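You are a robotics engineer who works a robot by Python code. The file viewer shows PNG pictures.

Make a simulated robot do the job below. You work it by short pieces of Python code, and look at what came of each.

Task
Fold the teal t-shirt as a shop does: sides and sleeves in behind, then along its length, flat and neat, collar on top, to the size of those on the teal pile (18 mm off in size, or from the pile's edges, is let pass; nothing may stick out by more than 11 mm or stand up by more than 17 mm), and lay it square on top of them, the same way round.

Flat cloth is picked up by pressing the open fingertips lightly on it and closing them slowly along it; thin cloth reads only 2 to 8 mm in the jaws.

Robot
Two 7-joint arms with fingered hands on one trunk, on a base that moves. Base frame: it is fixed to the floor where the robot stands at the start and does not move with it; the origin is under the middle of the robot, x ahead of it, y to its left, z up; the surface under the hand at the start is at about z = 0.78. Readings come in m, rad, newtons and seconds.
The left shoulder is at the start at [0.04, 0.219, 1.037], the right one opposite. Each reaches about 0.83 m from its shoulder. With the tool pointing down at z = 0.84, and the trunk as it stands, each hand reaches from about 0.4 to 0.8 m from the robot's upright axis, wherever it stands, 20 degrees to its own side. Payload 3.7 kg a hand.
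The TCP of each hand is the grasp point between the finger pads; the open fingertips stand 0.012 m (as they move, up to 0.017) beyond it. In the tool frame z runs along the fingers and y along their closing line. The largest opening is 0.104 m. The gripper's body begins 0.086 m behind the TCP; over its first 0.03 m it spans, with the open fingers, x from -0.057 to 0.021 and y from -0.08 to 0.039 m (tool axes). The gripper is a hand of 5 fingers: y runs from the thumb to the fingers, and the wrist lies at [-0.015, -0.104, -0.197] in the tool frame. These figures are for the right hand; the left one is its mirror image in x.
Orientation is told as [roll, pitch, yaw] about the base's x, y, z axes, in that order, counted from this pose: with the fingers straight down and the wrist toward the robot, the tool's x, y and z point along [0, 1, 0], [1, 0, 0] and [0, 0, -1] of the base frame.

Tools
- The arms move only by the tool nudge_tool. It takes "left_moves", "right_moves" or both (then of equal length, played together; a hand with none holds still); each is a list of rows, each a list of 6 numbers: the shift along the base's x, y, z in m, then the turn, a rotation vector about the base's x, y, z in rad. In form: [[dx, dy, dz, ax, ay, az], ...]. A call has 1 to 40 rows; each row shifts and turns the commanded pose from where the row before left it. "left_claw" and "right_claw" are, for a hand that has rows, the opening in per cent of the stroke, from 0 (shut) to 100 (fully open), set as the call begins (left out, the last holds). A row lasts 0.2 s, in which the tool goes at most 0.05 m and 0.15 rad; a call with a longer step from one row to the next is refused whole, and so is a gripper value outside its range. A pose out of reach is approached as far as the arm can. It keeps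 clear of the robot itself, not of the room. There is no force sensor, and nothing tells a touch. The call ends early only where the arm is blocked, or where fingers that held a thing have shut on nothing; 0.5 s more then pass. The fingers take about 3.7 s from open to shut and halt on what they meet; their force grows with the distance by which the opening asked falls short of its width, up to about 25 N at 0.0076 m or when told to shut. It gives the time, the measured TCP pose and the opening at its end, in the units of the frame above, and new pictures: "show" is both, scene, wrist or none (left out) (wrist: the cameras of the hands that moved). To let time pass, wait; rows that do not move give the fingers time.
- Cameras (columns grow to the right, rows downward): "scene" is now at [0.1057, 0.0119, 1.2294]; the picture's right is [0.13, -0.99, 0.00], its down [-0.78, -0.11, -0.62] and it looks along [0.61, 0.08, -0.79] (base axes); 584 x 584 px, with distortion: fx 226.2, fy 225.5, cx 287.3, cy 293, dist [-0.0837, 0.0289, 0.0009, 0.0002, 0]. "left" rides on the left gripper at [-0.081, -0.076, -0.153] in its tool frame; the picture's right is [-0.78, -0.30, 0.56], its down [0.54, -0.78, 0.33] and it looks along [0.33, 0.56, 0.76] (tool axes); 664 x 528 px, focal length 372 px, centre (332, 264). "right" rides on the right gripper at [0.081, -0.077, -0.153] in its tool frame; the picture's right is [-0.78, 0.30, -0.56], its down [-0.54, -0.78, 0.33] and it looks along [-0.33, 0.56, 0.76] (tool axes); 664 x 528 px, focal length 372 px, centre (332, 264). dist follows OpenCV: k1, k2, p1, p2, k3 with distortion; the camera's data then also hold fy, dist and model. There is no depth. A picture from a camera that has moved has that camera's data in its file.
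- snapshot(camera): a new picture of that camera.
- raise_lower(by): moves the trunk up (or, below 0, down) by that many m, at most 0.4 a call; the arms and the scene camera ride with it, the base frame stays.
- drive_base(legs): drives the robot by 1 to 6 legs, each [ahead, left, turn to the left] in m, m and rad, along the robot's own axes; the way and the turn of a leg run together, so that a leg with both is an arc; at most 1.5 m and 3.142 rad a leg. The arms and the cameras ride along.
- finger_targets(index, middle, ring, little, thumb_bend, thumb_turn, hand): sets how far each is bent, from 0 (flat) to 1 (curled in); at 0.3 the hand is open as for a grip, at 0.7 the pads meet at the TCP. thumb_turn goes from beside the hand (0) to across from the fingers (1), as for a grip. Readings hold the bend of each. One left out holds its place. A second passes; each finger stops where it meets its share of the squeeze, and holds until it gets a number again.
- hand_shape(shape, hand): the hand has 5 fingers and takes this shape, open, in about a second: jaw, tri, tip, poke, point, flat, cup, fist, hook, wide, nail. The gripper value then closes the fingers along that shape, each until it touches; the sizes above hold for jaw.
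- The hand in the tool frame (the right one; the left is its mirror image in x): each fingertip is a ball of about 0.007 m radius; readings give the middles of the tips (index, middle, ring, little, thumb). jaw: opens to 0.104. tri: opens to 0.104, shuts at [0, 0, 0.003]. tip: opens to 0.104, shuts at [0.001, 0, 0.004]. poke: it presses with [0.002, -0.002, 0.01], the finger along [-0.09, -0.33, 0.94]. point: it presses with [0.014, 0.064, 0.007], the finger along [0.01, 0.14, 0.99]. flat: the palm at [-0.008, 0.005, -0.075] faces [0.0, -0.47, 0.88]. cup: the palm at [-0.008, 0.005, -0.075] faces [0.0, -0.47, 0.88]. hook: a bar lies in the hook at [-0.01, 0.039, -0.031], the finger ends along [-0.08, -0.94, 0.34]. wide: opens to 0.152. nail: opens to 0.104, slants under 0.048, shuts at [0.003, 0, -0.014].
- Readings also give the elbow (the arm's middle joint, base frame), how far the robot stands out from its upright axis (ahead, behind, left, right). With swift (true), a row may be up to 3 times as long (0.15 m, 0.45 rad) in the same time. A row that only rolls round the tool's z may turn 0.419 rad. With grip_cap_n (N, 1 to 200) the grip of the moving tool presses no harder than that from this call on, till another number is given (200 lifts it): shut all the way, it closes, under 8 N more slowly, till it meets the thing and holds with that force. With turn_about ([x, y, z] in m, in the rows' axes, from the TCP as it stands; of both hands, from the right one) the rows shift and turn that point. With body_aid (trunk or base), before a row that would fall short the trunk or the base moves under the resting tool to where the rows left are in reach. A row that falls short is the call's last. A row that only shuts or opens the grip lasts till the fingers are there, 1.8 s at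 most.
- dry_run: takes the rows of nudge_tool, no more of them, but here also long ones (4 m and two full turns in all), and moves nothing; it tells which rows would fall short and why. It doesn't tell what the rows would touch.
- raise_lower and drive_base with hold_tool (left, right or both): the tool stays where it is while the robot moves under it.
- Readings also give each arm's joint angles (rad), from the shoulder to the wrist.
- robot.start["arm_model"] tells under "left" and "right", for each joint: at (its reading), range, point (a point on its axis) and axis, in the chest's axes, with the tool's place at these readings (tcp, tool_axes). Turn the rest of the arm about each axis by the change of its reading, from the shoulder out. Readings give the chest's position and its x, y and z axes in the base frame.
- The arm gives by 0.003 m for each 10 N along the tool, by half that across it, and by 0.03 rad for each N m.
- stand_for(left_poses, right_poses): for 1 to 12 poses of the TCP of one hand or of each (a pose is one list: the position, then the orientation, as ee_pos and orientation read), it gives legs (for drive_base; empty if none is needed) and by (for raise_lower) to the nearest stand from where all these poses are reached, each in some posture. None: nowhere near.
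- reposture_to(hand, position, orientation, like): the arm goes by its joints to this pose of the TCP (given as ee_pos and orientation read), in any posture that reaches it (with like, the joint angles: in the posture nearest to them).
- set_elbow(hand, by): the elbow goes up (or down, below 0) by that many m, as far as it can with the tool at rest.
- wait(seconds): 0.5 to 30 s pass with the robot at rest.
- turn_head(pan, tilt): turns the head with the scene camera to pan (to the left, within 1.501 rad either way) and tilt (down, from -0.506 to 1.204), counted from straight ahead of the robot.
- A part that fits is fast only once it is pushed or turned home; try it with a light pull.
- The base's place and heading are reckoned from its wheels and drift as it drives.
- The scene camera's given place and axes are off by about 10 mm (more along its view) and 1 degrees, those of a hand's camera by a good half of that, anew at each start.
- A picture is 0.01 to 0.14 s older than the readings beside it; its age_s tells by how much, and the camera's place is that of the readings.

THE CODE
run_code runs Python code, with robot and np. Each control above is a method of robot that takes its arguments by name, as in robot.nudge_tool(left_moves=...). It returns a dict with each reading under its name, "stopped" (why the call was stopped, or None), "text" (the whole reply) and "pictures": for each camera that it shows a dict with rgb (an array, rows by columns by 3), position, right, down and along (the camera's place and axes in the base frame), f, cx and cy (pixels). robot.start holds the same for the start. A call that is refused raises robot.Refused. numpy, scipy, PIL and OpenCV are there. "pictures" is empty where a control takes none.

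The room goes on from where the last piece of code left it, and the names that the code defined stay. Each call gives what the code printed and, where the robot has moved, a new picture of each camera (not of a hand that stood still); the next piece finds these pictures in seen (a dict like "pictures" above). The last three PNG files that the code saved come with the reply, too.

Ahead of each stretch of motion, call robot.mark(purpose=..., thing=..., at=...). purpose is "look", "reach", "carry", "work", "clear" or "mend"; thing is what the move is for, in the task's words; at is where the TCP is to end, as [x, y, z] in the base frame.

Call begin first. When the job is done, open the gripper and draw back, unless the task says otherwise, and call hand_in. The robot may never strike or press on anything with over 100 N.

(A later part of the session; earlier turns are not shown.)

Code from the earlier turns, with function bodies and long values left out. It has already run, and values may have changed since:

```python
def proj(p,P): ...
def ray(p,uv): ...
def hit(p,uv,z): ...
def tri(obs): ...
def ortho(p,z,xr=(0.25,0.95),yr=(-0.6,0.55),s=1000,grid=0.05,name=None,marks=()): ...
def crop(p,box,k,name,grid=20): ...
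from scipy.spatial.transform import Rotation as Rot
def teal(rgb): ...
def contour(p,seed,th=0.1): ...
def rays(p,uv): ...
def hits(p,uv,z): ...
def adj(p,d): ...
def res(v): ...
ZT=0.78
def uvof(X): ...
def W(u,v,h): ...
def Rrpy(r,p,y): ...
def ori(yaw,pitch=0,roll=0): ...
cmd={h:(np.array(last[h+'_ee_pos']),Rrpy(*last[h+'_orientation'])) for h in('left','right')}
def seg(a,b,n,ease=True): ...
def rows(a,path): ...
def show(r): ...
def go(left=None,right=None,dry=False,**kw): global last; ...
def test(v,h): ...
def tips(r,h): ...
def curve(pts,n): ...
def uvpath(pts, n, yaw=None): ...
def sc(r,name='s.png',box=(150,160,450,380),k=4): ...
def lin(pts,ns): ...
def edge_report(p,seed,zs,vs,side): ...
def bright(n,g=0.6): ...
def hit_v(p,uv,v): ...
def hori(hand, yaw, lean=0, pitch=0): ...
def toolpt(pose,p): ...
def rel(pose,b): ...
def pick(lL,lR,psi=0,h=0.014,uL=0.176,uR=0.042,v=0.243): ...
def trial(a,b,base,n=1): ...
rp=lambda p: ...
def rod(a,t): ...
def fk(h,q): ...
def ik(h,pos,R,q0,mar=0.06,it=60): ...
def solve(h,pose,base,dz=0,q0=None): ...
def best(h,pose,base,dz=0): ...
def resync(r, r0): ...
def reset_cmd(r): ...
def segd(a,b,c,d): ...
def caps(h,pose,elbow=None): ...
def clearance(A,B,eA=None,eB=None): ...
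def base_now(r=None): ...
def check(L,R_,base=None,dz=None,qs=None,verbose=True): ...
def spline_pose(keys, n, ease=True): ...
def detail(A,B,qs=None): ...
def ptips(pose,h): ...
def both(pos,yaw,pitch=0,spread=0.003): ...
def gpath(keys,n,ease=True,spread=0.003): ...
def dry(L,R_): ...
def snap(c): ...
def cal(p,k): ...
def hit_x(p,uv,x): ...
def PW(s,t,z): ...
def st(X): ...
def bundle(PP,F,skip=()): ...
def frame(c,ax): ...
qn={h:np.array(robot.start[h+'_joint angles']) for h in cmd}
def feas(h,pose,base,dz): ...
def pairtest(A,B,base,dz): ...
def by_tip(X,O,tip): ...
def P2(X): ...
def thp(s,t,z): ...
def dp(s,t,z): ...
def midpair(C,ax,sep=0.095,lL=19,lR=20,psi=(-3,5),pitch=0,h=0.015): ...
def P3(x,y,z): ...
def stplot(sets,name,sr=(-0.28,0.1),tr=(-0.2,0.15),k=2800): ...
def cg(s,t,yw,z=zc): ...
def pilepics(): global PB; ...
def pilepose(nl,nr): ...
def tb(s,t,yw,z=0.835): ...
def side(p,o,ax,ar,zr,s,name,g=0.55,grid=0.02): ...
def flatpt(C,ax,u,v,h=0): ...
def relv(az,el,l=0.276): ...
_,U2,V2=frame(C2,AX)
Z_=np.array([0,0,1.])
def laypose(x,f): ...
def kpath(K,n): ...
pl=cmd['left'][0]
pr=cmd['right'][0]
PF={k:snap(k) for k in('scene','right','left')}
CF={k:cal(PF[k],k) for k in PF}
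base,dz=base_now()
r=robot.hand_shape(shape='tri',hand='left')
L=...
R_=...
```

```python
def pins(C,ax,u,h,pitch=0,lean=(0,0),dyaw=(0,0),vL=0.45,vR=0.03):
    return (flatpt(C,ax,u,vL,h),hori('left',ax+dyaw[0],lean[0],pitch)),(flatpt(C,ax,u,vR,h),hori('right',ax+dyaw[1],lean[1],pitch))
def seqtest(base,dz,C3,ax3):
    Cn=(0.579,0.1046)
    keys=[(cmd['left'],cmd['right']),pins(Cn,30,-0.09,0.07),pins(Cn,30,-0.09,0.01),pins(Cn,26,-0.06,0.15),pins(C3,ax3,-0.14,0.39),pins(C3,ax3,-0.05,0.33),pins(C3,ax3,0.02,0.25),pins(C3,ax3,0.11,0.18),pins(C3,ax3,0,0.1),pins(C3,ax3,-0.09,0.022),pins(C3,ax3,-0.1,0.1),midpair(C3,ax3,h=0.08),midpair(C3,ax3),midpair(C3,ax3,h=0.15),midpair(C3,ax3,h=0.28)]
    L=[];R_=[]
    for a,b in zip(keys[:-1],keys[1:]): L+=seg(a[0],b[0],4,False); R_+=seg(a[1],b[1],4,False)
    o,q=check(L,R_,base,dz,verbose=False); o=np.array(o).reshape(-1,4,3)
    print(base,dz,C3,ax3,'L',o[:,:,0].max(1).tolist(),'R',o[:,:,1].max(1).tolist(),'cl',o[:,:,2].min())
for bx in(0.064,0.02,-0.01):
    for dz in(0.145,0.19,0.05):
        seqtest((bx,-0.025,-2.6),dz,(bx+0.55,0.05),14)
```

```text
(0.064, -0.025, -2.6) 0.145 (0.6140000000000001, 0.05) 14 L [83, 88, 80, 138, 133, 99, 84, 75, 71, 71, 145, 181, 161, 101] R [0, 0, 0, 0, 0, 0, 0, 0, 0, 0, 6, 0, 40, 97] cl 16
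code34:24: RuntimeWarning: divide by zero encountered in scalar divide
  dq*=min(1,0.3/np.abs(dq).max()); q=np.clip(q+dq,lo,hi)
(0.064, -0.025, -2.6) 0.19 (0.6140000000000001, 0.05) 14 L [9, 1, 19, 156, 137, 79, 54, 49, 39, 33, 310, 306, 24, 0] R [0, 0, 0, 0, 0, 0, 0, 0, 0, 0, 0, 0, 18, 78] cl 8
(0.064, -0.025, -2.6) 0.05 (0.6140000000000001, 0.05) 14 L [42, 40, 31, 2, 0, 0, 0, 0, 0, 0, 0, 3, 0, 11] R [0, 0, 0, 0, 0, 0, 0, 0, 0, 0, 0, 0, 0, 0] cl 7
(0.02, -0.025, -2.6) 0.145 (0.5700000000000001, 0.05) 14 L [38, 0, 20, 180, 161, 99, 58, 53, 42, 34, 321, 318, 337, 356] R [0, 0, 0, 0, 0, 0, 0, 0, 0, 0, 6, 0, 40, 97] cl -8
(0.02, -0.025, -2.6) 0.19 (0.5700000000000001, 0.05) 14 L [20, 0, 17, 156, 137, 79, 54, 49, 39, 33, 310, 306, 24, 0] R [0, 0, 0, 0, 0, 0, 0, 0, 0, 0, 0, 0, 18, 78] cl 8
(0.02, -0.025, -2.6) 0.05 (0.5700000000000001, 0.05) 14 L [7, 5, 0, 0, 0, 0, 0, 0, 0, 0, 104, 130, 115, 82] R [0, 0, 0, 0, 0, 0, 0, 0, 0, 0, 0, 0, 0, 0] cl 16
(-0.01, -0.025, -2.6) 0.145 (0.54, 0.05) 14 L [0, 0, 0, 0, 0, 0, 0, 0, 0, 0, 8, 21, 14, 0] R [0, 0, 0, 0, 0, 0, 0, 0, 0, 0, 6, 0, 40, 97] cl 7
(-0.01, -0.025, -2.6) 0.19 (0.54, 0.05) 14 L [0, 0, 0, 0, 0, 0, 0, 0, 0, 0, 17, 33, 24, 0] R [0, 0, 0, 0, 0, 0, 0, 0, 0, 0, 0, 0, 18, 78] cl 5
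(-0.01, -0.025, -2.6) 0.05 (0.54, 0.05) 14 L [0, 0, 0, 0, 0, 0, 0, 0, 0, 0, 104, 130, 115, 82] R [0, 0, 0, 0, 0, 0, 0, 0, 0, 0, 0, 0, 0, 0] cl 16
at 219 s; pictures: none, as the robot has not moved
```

```python
def seqtest(base,dz,C3,ax3,mid=False):
    Cn=(0.579,0.1046)
    keys=[pins(Cn,30,-0.09,0.11),pins(Cn,30,-0.09,0.07),pins(Cn,30,-0.09,0.01),pins(Cn,26,-0.06,0.15),pins(C3,ax3,-0.14,0.39),pins(C3,ax3,-0.05,0.33),pins(C3,ax3,0.02,0.25),pins(C3,ax3,0.11,0.18),pins(C3,ax3,0,0.1),pins(C3,ax3,-0.09,0.022),pins(C3,ax3,-0.1,0.1),midpair(C3,ax3,h=0.08),midpair(C3,ax3),midpair(C3,ax3,h=0.13)]
    L=[];R_=[]
    for a,b in zip(keys[:-1],keys[1:]): L+=seg(a[0],b[0],4,False); R_+=seg(a[1],b[1],4,False)
    o,q=check(L,R_,base,dz,qs={h:qn[h].copy() for h in qn},verbose=False); o=np.array(o).reshape(-1,4,3)
    print(base,dz,np.round(C3,2),ax3,'L',o[:,:,0].max(1).tolist(),'R',o[:,:,1].max(1).tolist(),'cl',o[:,:,2].min())
for bx in(0.064,0.02,-0.01):
    for dz in(0.145,0.05,0):
        seqtest((bx,-0.025,-2.6),dz,(bx+0.55,0.05),18)
```

```text
(0.064, -0.025, -2.6) 0.145 [0.61 0.05] 18 L [26, 4, 11, 21, 0, 0, 0, 0, 0, 0, 1, 15, 8] R [0, 0, 0, 0, 0, 0, 0, 0, 0, 0, 0, 0, 0] cl 16
(0.064, -0.025, -2.6) 0.05 [0.61 0.05] 18 L [44, 40, 31, 4, 0, 0, 0, 0, 0, 5, 0, 0, 0] R [0, 0, 0, 0, 0, 0, 0, 0, 0, 0, 0, 0, 0] cl 16
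(0.064, -0.025, -2.6) 0 [0.61 0.05] 18 L [43, 44, 37, 0, 0, 0, 0, 0, 0, 2, 0, 0, 0] R [0, 0, 0, 0, 0, 0, 4, 0, 0, 0, 0, 0, 0] cl 16
(0.02, -0.025, -2.6) 0.145 [0.57 0.05] 18 L [0, 0, 0, 2, 0, 0, 0, 0, 0, 0, 1, 15, 8] R [0, 0, 0, 0, 0, 0, 0, 0, 0, 0, 0, 0, 0] cl 16
(0.02, -0.025, -2.6) 0.05 [0.57 0.05] 18 L [10, 5, 0, 0, 0, 0, 0, 0, 0, 5, 0, 0, 0] R [0, 0, 0, 0, 0, 0, 0, 0, 0, 0, 0, 0, 0] cl 16
(0.02, -0.025, -2.6) 0 [0.57 0.05] 18 L [10, 10, 3, 0, 0, 0, 0, 0, 0, 2, 0, 0, 0] R [0, 0, 0, 0, 0, 0, 4, 0, 0, 0, 0, 0, 0] cl 16
(-0.01, -0.025, -2.6) 0.145 [0.54 0.05] 18 L [0, 0, 0, 0, 0, 0, 0, 0, 0, 0, 1, 15, 8] R [0, 0, 0, 0, 0, 0, 0, 0, 0, 0, 0, 0, 0] cl 16
(-0.01, -0.025, -2.6) 0.05 [0.54 0.05] 18 L [0, 0, 0, 0, 0, 0, 0, 0, 0, 5, 0, 0, 0] R [0, 0, 0, 0, 0, 0, 0, 0, 0, 0, 0, 0, 0] cl 16
(-0.01, -0.025, -2.6) 0 [0.54 0.05] 18 L [0, 0, 0, 0, 0, 0, 0, 0, 0, 2, 0, 0, 0] R [0, 0, 0, 0, 0, 0, 4, 0, 0, 0, 0, 0, 0] cl 16
at 219 s; pictures: none, as the robot has not moved
```

```python
r=robot.drive_base(legs=[[-0.055,0.0,0.0]]); last=r; reset_cmd(r); print(r['robot x, y, heading'],r['stopped'])
R_=spline_pose([(0,cmd['right']),(0.5,(P3(0.43,-0.02,0.895),hori('right',66,-5,6))),(1,(P3(0.60,-0.135,0.86),hori('right',30,0,0)))],14)
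print(max(np.linalg.norm(x[3:]) for x in rows(cmd['right'],R_)),max(np.linalg.norm(x[:3]) for x in rows(cmd['right'],R_)))
r=go(right=R_,right_claw=48)
tgt=(P3(0.402,0.24,0.88),hori('left',30,0,0))
q,e,P=solve('left',tgt,*base_now(),q0=qn['left']); print(q.round(2),e,P[3])
print(tgt[1].as_euler('xyz'))
```

```text
[0.0082, -0.0207, -0.05] None
0.11787208204531423 0.0392062249190031
t 224.0 stopped None
left [0.4363 0.3715 0.8793] err mm [-0.1 -0.3  0.5] rot [0. 0. 0.] gap 0.1036 bend [0.3, 0.3, 0.95, 0.96, 0.3, 0.97]
right [ 0.5991 -0.1358  0.8604] err mm [-0.9 -0.8  0.4] rot [-0.001  0.002 -0.004] gap 0.0496 bend [0.51, 0.51, 0.95, 0.96, 0.53, 1.0]
[ 1.31  1.16 -1.74  2.38  0.58 -1.57  1.9 ] 0.00015457559304340424 [ 0.17704626  0.50194375 -0.03982815]
[0.         0.         0.52359878]
at 224 s; pictures: scene, right, left
```

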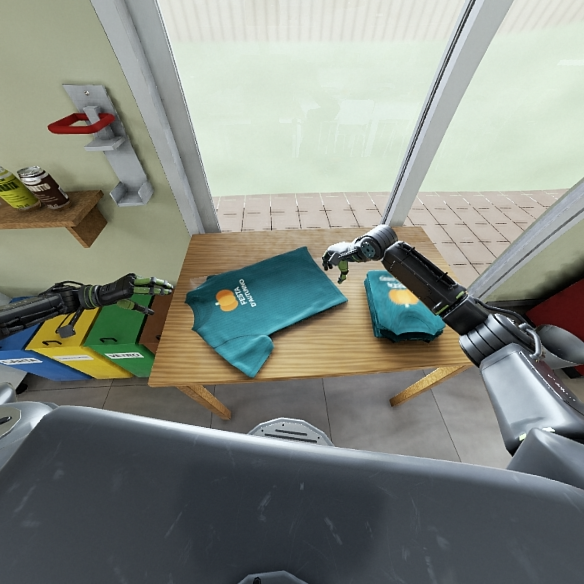

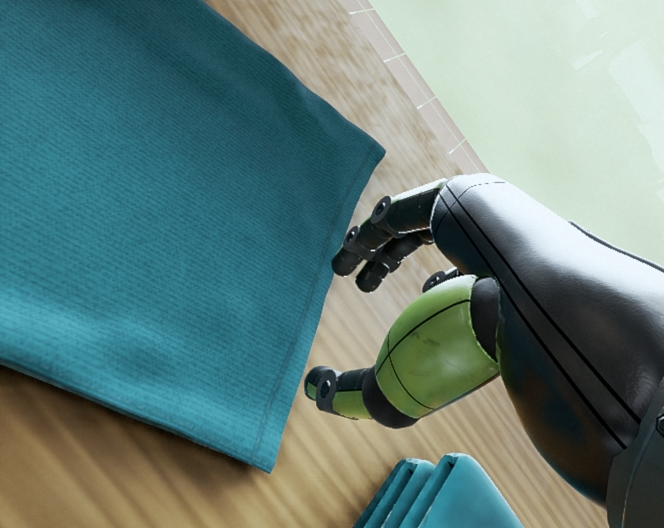

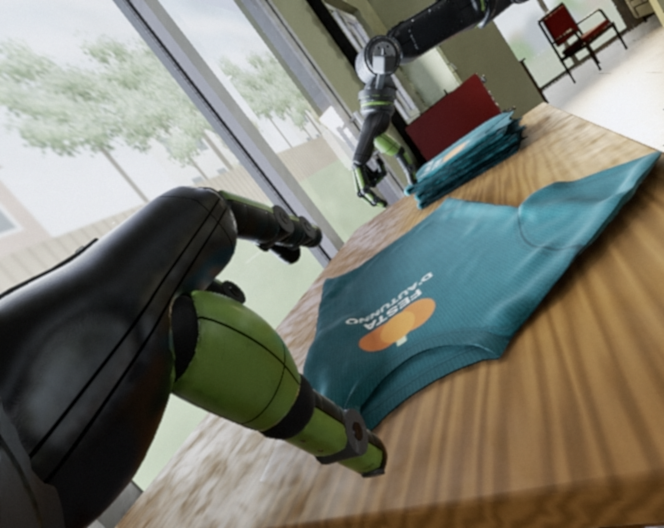

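```python
base,dz=base_now()
q0=np.array(r['left_joint angles']); print(q0)
Rb=Rot.from_euler('z',base[2],degrees=True)
for s in np.linspace(0,1,7):
    p,Rm,P,A=fk('left',q0+(q-q0)*s); f=lambda x:Rb.apply(x)+np.array([base[0]+0.002,base[1],1.0365+dz])
    print(round(s,2),f(p).round(3),'thumb',f(p+Rm@np.array([0,-0.06,0])).round(3),'cam',f(p+Rm@np.array([-0.081,-0.076,-0.153])).round(2),'elb',f(P[3]).round(2))
L=spline_pose([(0,cmd['left']),(0.5,(P3(0.46,0.32,0.89),hori('left',-20,0,-20))),(1,(P3(0.402,0.24,0.86),hori('left',30,0,0)))],17)
print(robot.dry_run(left_moves=rows(cmd['left'],L))['text'][:400]); o,qq=check(L,[cmd['right']]*17); print(qq['left'].round(2))
```

```text
[ 0.869  1.314 -1.529  1.059  0.12   1.417  0.942]
0.0 [0.437 0.371 0.882] thumb [0.422 0.411 0.84 ] cam [0.3  0.49 0.94] elb [0.15 0.49 1.12]
0.17 [0.503 0.32  0.868] thumb [0.471 0.354 0.83 ] cam [0.35 0.4  0.95] elb [0.16 0.49 1.12]
0.33 [0.54  0.276 0.859] thumb [0.494 0.299 0.829] cam [0.39 0.32 0.97] elb [0.17 0.49 1.12]
0.5 [0.546 0.241 0.852] thumb [0.49  0.251 0.832] cam [0.42 0.25 0.99] elb [0.18 0.48 1.13]
0.67 [0.52  0.22  0.849] thumb [0.461 0.216 0.84 ] cam [0.42 0.19 1.01] elb [0.19 0.48 1.13]
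0.83 [0.468 0.219 0.856] thumb [0.411 0.201 0.855] cam [0.41 0.15 1.02] elb [0.2  0.48 1.14]
1.0 [0.402 0.24  0.88 ] thumb [0.35 0.21 0.88] cam [0.38 0.13 1.03] elb [0.21 0.47 1.14]
every row is in reach
left fingertips at the last pose, as now bent (base frame): [[0.456, 0.26, 0.858], [0.448, 0.276, 0.857], [0.383, 0.257, 0.916], [0.376, 0.265, 0.923], [0.35, 0.209, 0.859]]
[(0, 0, 457), (0, 0, 451), (0, 0, 443), (0, 0, 433), (0, 0, 422), (0, 0, 412), (0, 0, 401), (0, 0, 390), (0, 0, 374), (0, 0, 345), (0, 0, 317), (0, 0, 292), (0, 0, 271), (0, 0, 252), (0, 0, 237), (0, 0, 225), (0, 0, 216)]
[ 0.9   1.14 -1.35  2.35  0.46 -1.61  1.79]
at 224 s; pictures: scene
```

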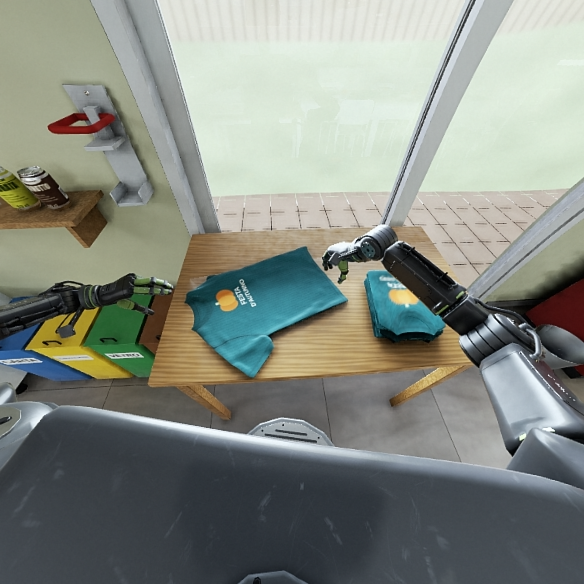

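```python
PG0={k:snap(k) for k in('scene','right','left')}
r=go(left=L,left_claw=48,show='both'); print(r['left_joint angles'])
PG={k:snap(k) for k in('scene','right','left')}; CG={k:cal(PG[k],k) for k in PG}; CG0={k:cal(PG0[k],k) for k in PG0}
ortho(CG0['scene'],0.785,xr=(0.24,0.88),yr=(-0.28,0.42),s=1600,name='a.png'); bright('a.png',0.7)
ortho(CG['left'],0.785,xr=(0.24,0.88),yr=(-0.28,0.42),s=1600,name='b.png',marks=tips(r,'left')[[0,1,4]]); bright('b.png',0.7)
ortho(CG['right'],0.785,xr=(0.24,0.88),yr=(-0.28,0.42),s=1600,name='c.png',marks=tips(r,'right')[[0,1,4]]); bright('c.png',0.7)
```

```text
t 228.1 stopped None
left [0.4015 0.2383 0.861 ] err mm [-0.5 -1.7  1. ] rot [ 0.002 -0.002  0.003] gap 0.0492 bend [0.51, 0.51, 0.95, 0.96, 0.51, 1.0]
right [ 0.5991 -0.1365  0.861 ] err mm [-0.9 -1.5  1. ] rot [-0.002 -0.001 -0.002] gap 0.0496 bend [0.51, 0.51, 0.95, 0.96, 0.53, 1.0]
[0.363, 0.979, -0.719, 2.354, 0.323, -1.754, 1.485]
at 228 s; pictures: scene, left, a.png, b.png, c.png
```

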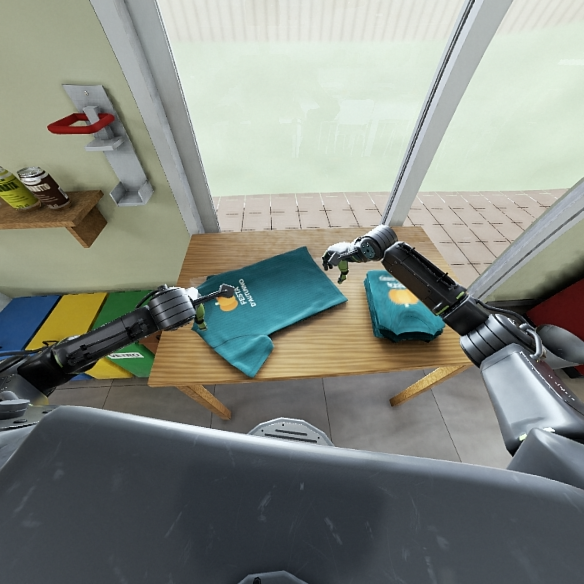

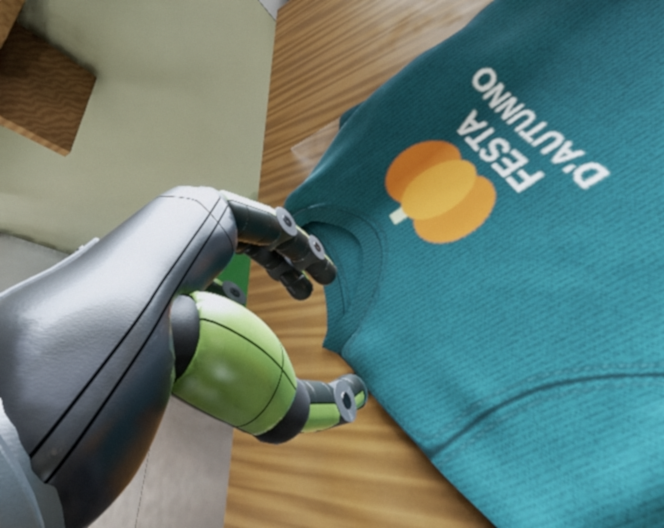

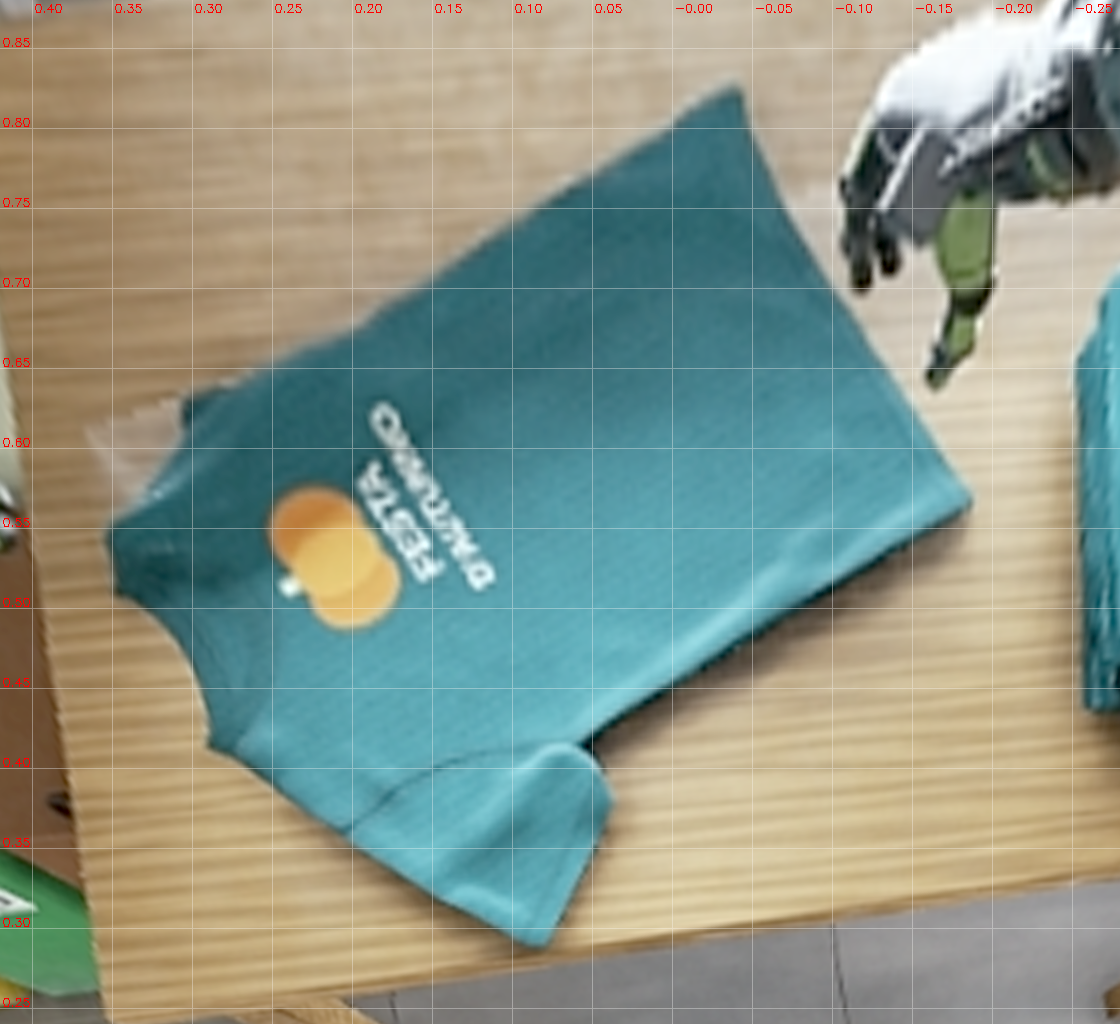

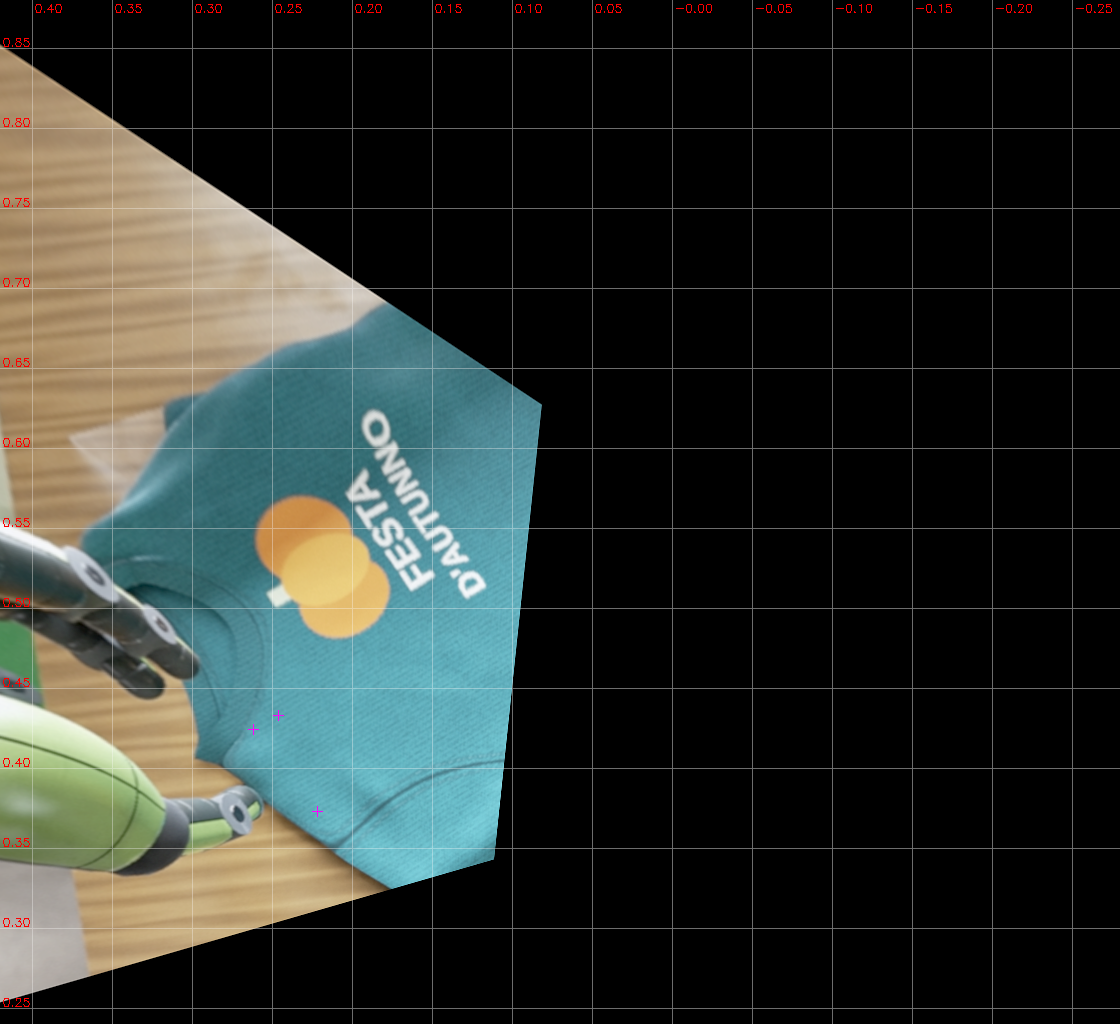

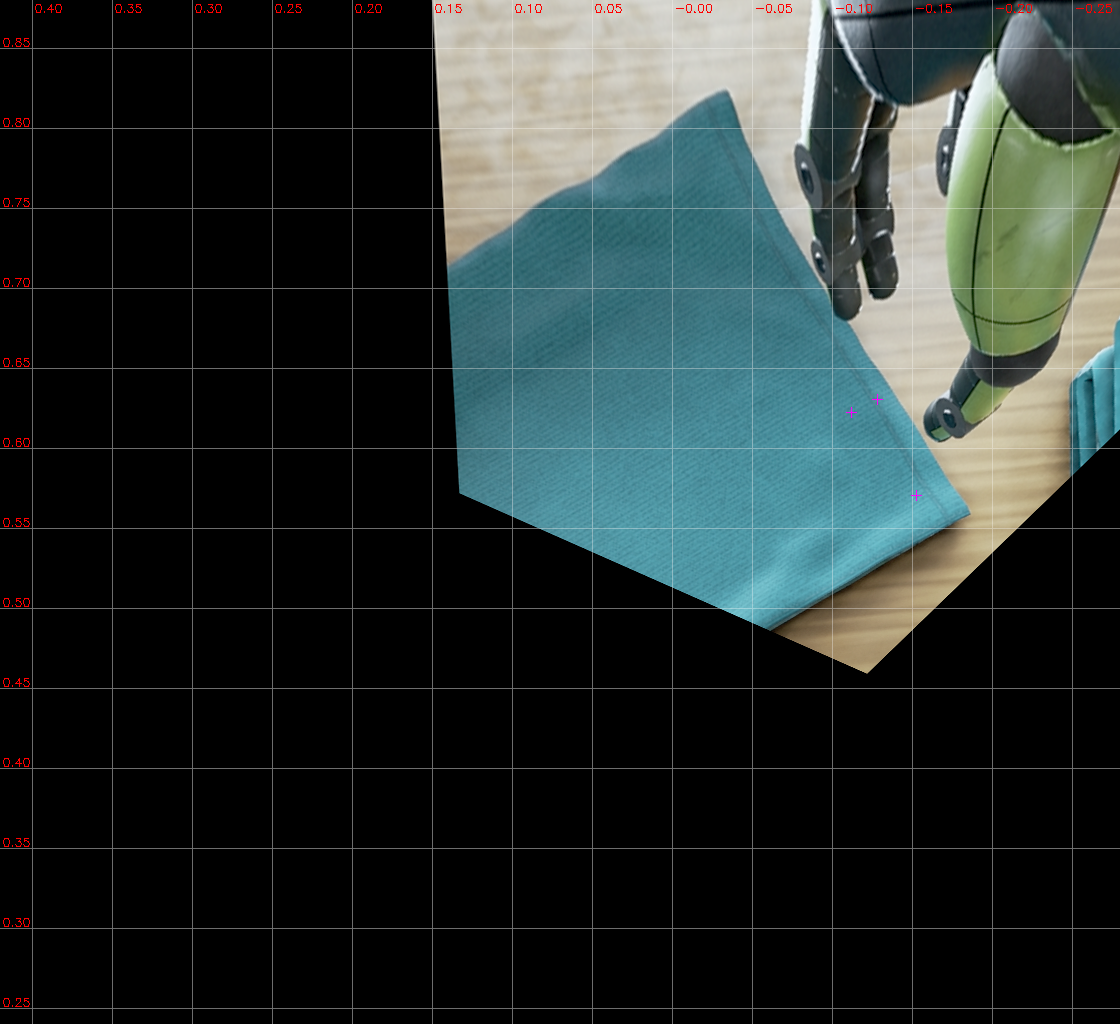

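```python
crop(PG['left'],(260,220,480,480),4,'a.png'); bright('a.png',0.7)
crop(PG['right'],(220,220,440,490),4,'b.png'); bright('b.png',0.7)
TP={'right':{0:(343,264),1:(366,279),4:(317,380)},'left':{0:(323,273),1:(302,289),4:(355,390)}}
def truetips(h,p,c,r):
    T=tips(r,h); return np.array([c['position']+np.linalg.norm(T[i]-p['position'])*ray(c,uv) for i,uv in TP[h].items()]),T[[0,1,4]]
for h in('left','right'):
    A,T=truetips(h,PG[h],CG[h],r); print(h,((A-T)*1000).round(1).tolist(),proj(CG[h],T).round(0).tolist())
```

```text
left [[2.9, 2.3, 3.1], [3.6, 1.0, 2.4], [5.6, -0.3, 0.5]] [[329.0, 280.0], [305.0, 296.0], [353.0, 403.0]]
right [[5.2, 6.1, 0.9], [5.3, 8.1, 0.7], [6.4, 8.5, -1.4]] [[342.0, 278.0], [367.0, 296.0], [319.0, 404.0]]
at 228 s; pictures: a.png, b.png
```

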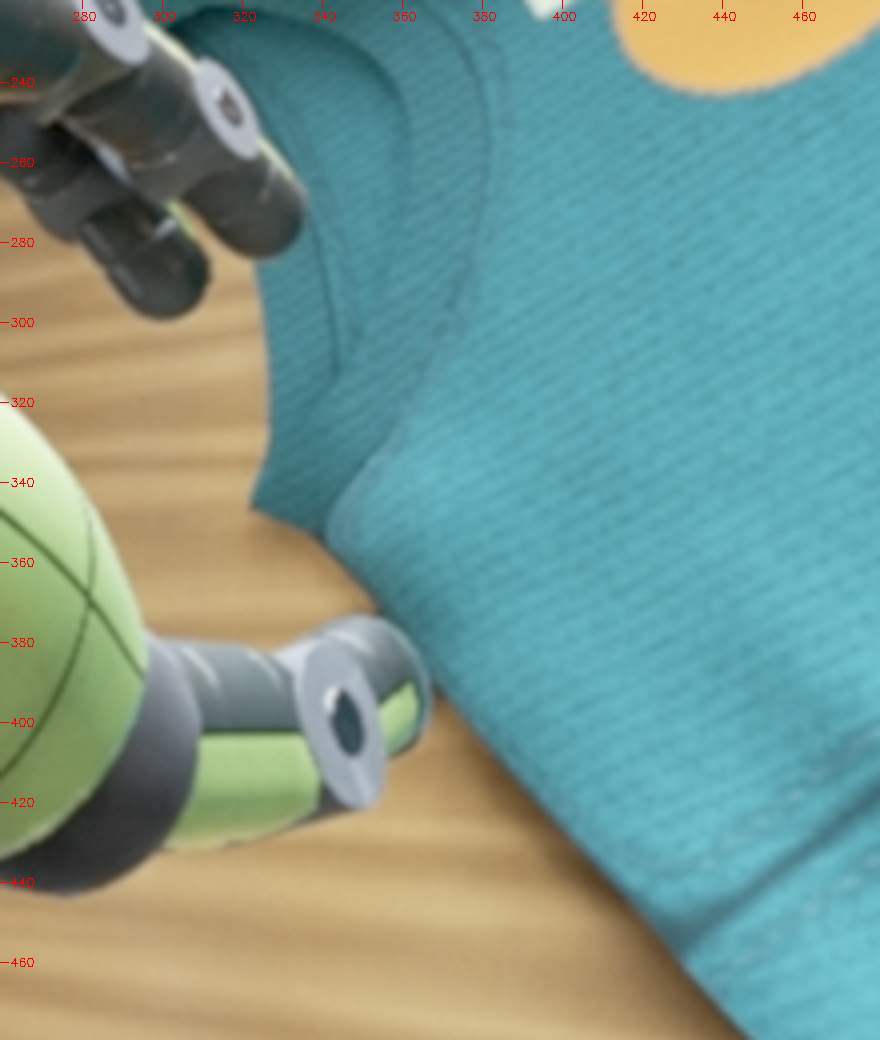

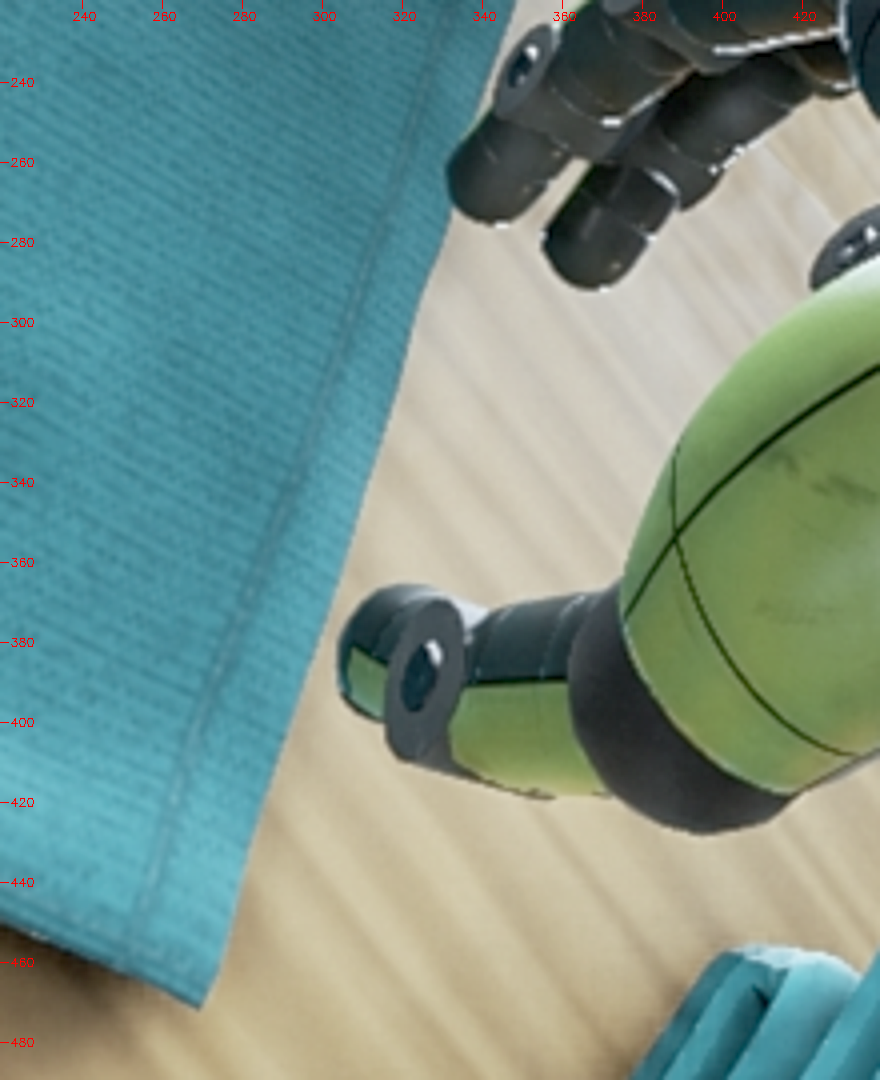

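```python
TP['right'][4]=(320,383); TP['left'][4]=(352,391); TP['left'][1]=(300,288); TP['left'][0]=(324,272)
AX=32; _,U2,V2=frame((0,0),AX)
nk=hit(CG['left'],(322,346),0.785); hc=hit(CG['right'],(270,472),0.784)
uvl=lambda X:np.array([(X-nk)@U2-0.056,(X-nk)@V2+0.495]); uvr=lambda X:np.array([(X-hc)@U2-0.1815,(X-hc)@V2])
print(nk,hc,uvl(hc))
for n,uv in(('band',(342,355)),('edge',(385,405)),('seam',(430,457)),('stem',(398,216)),('pumpkin bottom',(466,176))): print(n,uvl(hit(CG['left'],uv,0.786)).round(4))
for n,uv in(('hem',(308,353)),('hem',(333,272)),('hem',(347,222)),('side',(130,417)),('side',(10,366))): print(n,uvr(hit(CG['right'],uv,0.785)).round(4))
eff={}
for h,f in(('left',uvl),('right',uvr)):
    A,T=truetips(h,PG[h],CG[h],r); m=(A[0]+A[1])/4+A[2]/2; eff[h]=m; print(h,'tips',[f(a).round(4) for a in A],'mid',f(m).round(4),A[:,2].round(4))
```

```text
[0.40670246 0.29857585 0.785     ] [ 0.55947395 -0.18696027  0.784     ] [-0.18373737  0.00228546]
band [-0.071   0.4813]
edge [-0.115   0.4648]
seam [-0.1514  0.4511]
stem [0.0005 0.3967]
pumpkin bottom [-0.006   0.3425]
hem [-0.1073  0.0009]
hem [-0.0392  0.002 ]
hem [0.0124 0.0042]
side [-0.1796  0.0845]
side [-0.1769  0.1415]
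left tips [array([-0.057 ,  0.4364]), array([-0.056 ,  0.4541]), array([-0.1206,  0.4459])] mid [-0.0886  0.4456] [0.8607 0.8602 0.8589]
right tips [array([-0.0809,  0.0327]), array([-0.081 ,  0.0161]), array([-0.1447,  0.0252])] mid [-0.1128  0.0248] [0.8582 0.8583 0.8574]
at 228 s; pictures: none, as the robot has not moved
```

```python
pl=cmd['left'][0]-0.0024*U2; pr=cmd['right'][0]+0.0118*U2+0.002*V2
OL=hori('left',32,0,0); OR_=hori('right',32,0,0)
def at(p,h): return np.array([p[0],p[1],ZT+h])
L=spline_pose([(0,cmd['left']),(0.6,(at(pl,0.03),OL)),(1,(at(pl,0.011),OL))],7); R_=spline_pose([(0,cmd['right']),(0.6,(at(pr,0.03),OR_)),(1,(at(pr,0.0125),OR_))],7)
r=go(left=L,right=R_,show='both')
PH={k:snap(k) for k in('right','left')}; CH={k:cal(PH[k],k) for k in PH}
crop(PH['left'],(240,220,480,480),4,'a.png'); bright('a.png',0.7)
crop(PH['right'],(220,220,440,528),4,'b.png'); bright('b.png',0.7)
```

```text
t 229.7 stopped None
left [0.3996 0.2372 0.793 ] err mm [-0.4 -1.5  2. ] rot [ 0.003 -0.001 -0.002] gap 0.0492 bend [0.51, 0.51, 0.95, 0.96, 0.51, 1.0]
right [ 0.6083 -0.1284  0.7941] err mm [-0.6 -1.3  1.6] rot [-0.004 -0.003  0.001] gap 0.0496 bend [0.51, 0.51, 0.95, 0.96, 0.53, 1.0]
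at 230 s; pictures: scene, right, left, a.png, b.png
```

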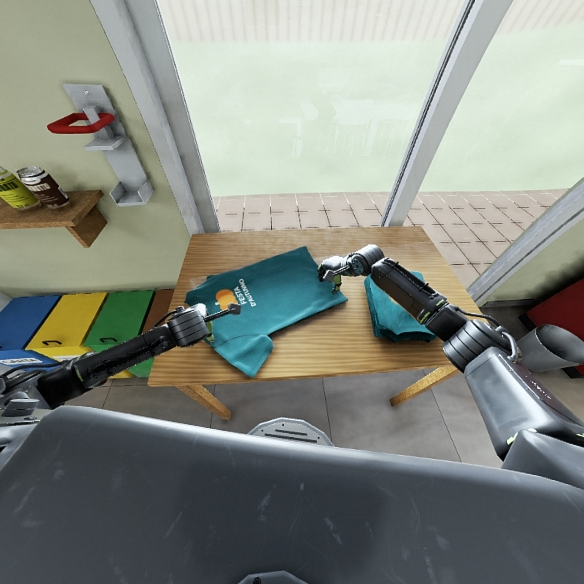

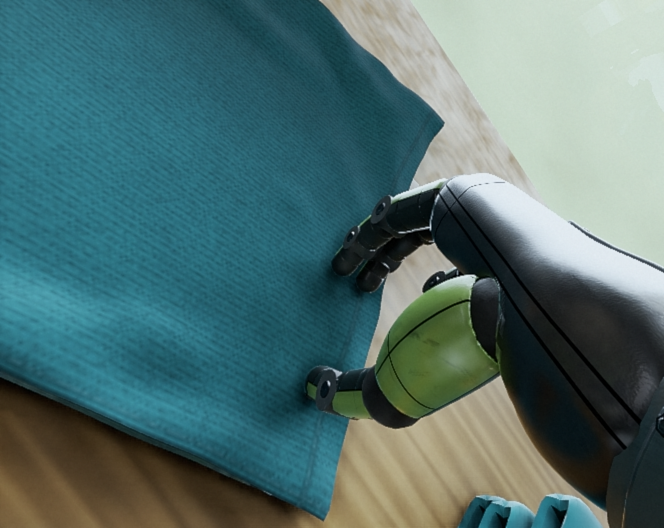

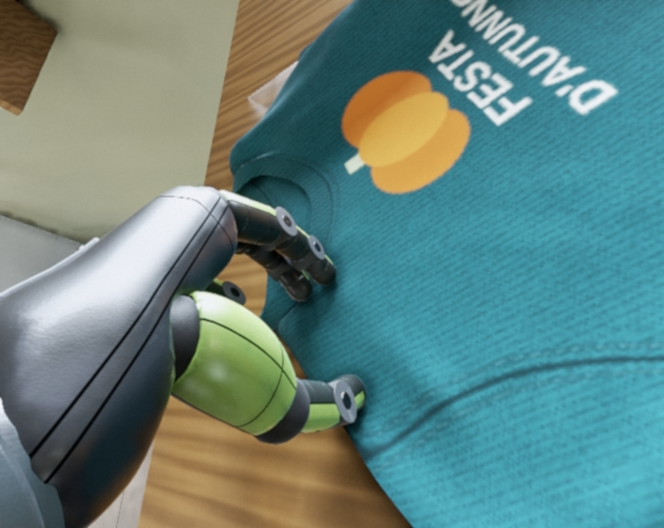

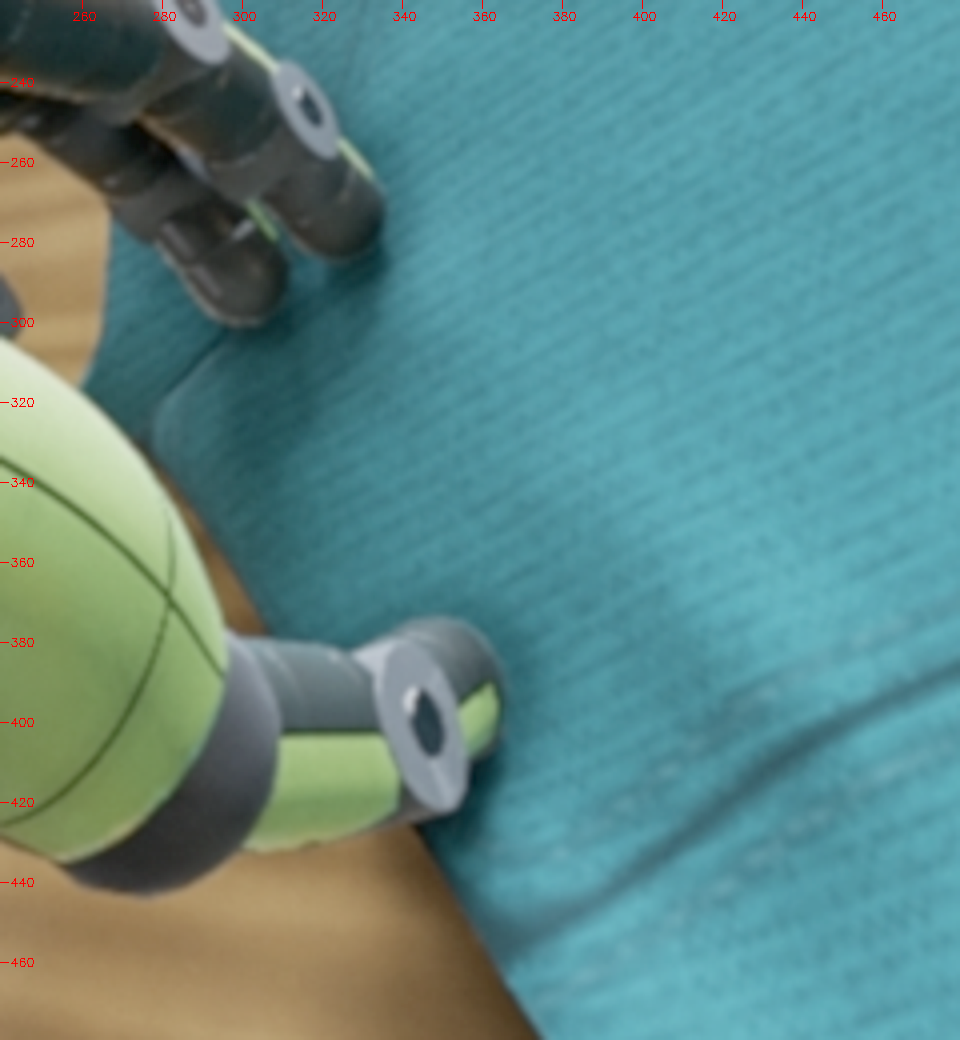

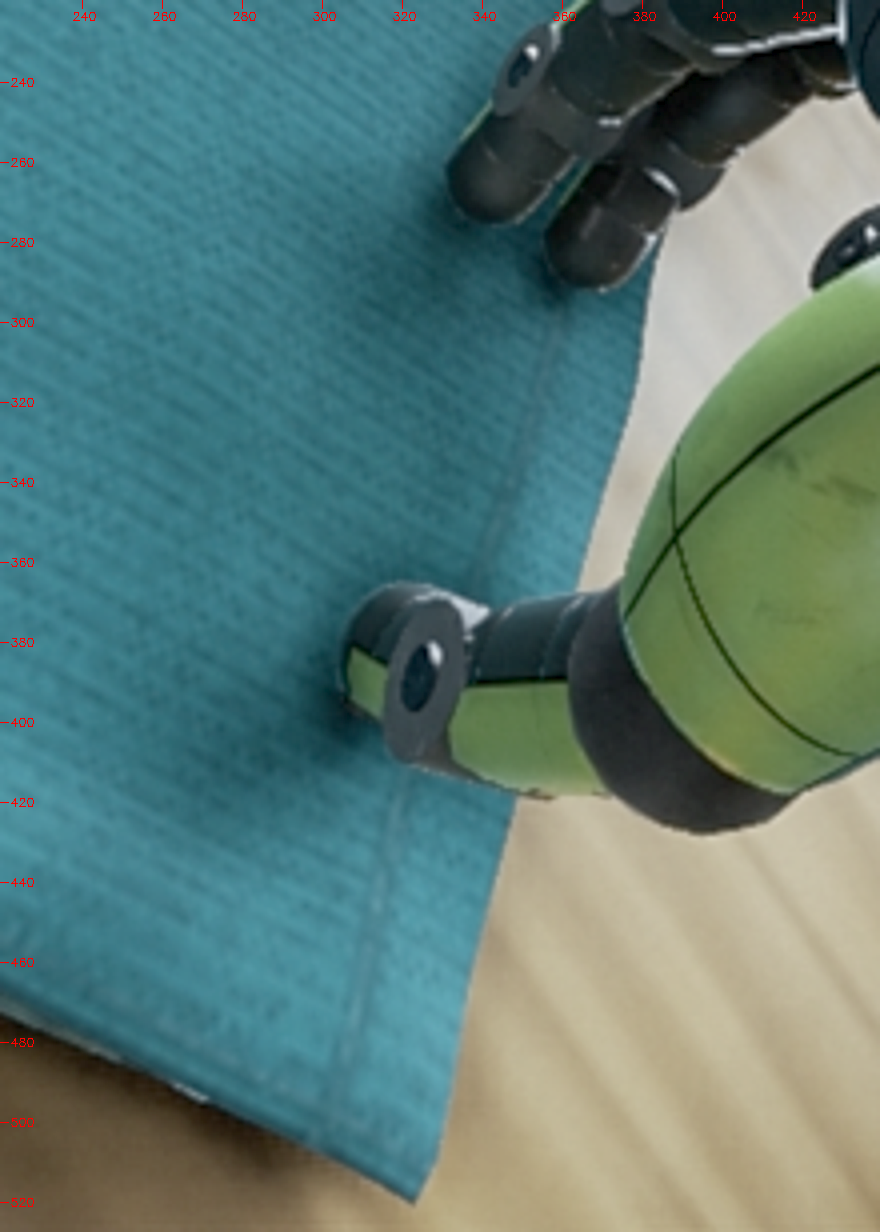

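```python
for h,lm,uv0,f in(('left',(366,461),(-0.1514,0.4511),None),('right',(323,520),(-0.1815,0),None)):
    A,T=truetips(h,PH[h],CH[h],r); X0=hit(CH[h],lm,A[:,2].mean()-0.004); m=(A[0]+A[1])/4+A[2]/2
    print(h,'mid',round((m-X0)@U2+uv0[0],4),round((m-X0)@V2+uv0[1],4),A[:,2].round(4))
```

```text
left mid -0.0908 0.4458 [0.7916 0.7921 0.7909]
right mid -0.1004 0.0246 [0.7911 0.7906 0.7905]
at 230 s; pictures: none, as the robot has not moved
```

```python
robot.mark(purpose='work',thing='teal t-shirt: fold the sides and sleeves in behind',at=[float(x) for x in at(pl,0.04)])
r=go(left=[(at(pl,0.0095),OL)]*10,right=[(at(pr,0.0105),OR_)]*10,left_claw=0,right_claw=0,show='wrist')
crop(r['pictures']['left'],(240,220,480,480),4,'a.png'); bright('a.png',0.7)
crop(r['pictures']['right'],(220,220,440,528),4,'b.png'); bright('b.png',0.7)
```

```text
t 232.1 stopped None
left [0.4003 0.2374 0.7925] err mm [ 0.3 -1.3  3. ] rot [0. 0. 0.] gap 0.0096 bend [0.71, 0.71, 0.95, 0.96, 0.58, 1.0]
right [ 0.6096 -0.1273  0.7948] err mm [ 0.7 -0.2  4.3] rot [-0.002 -0.006  0.001] gap 0.0 bend [0.7, 0.7, 0.95, 0.96, 0.7, 1.0]
at 232 s; pictures: scene, right, left, a.png, b.png
```

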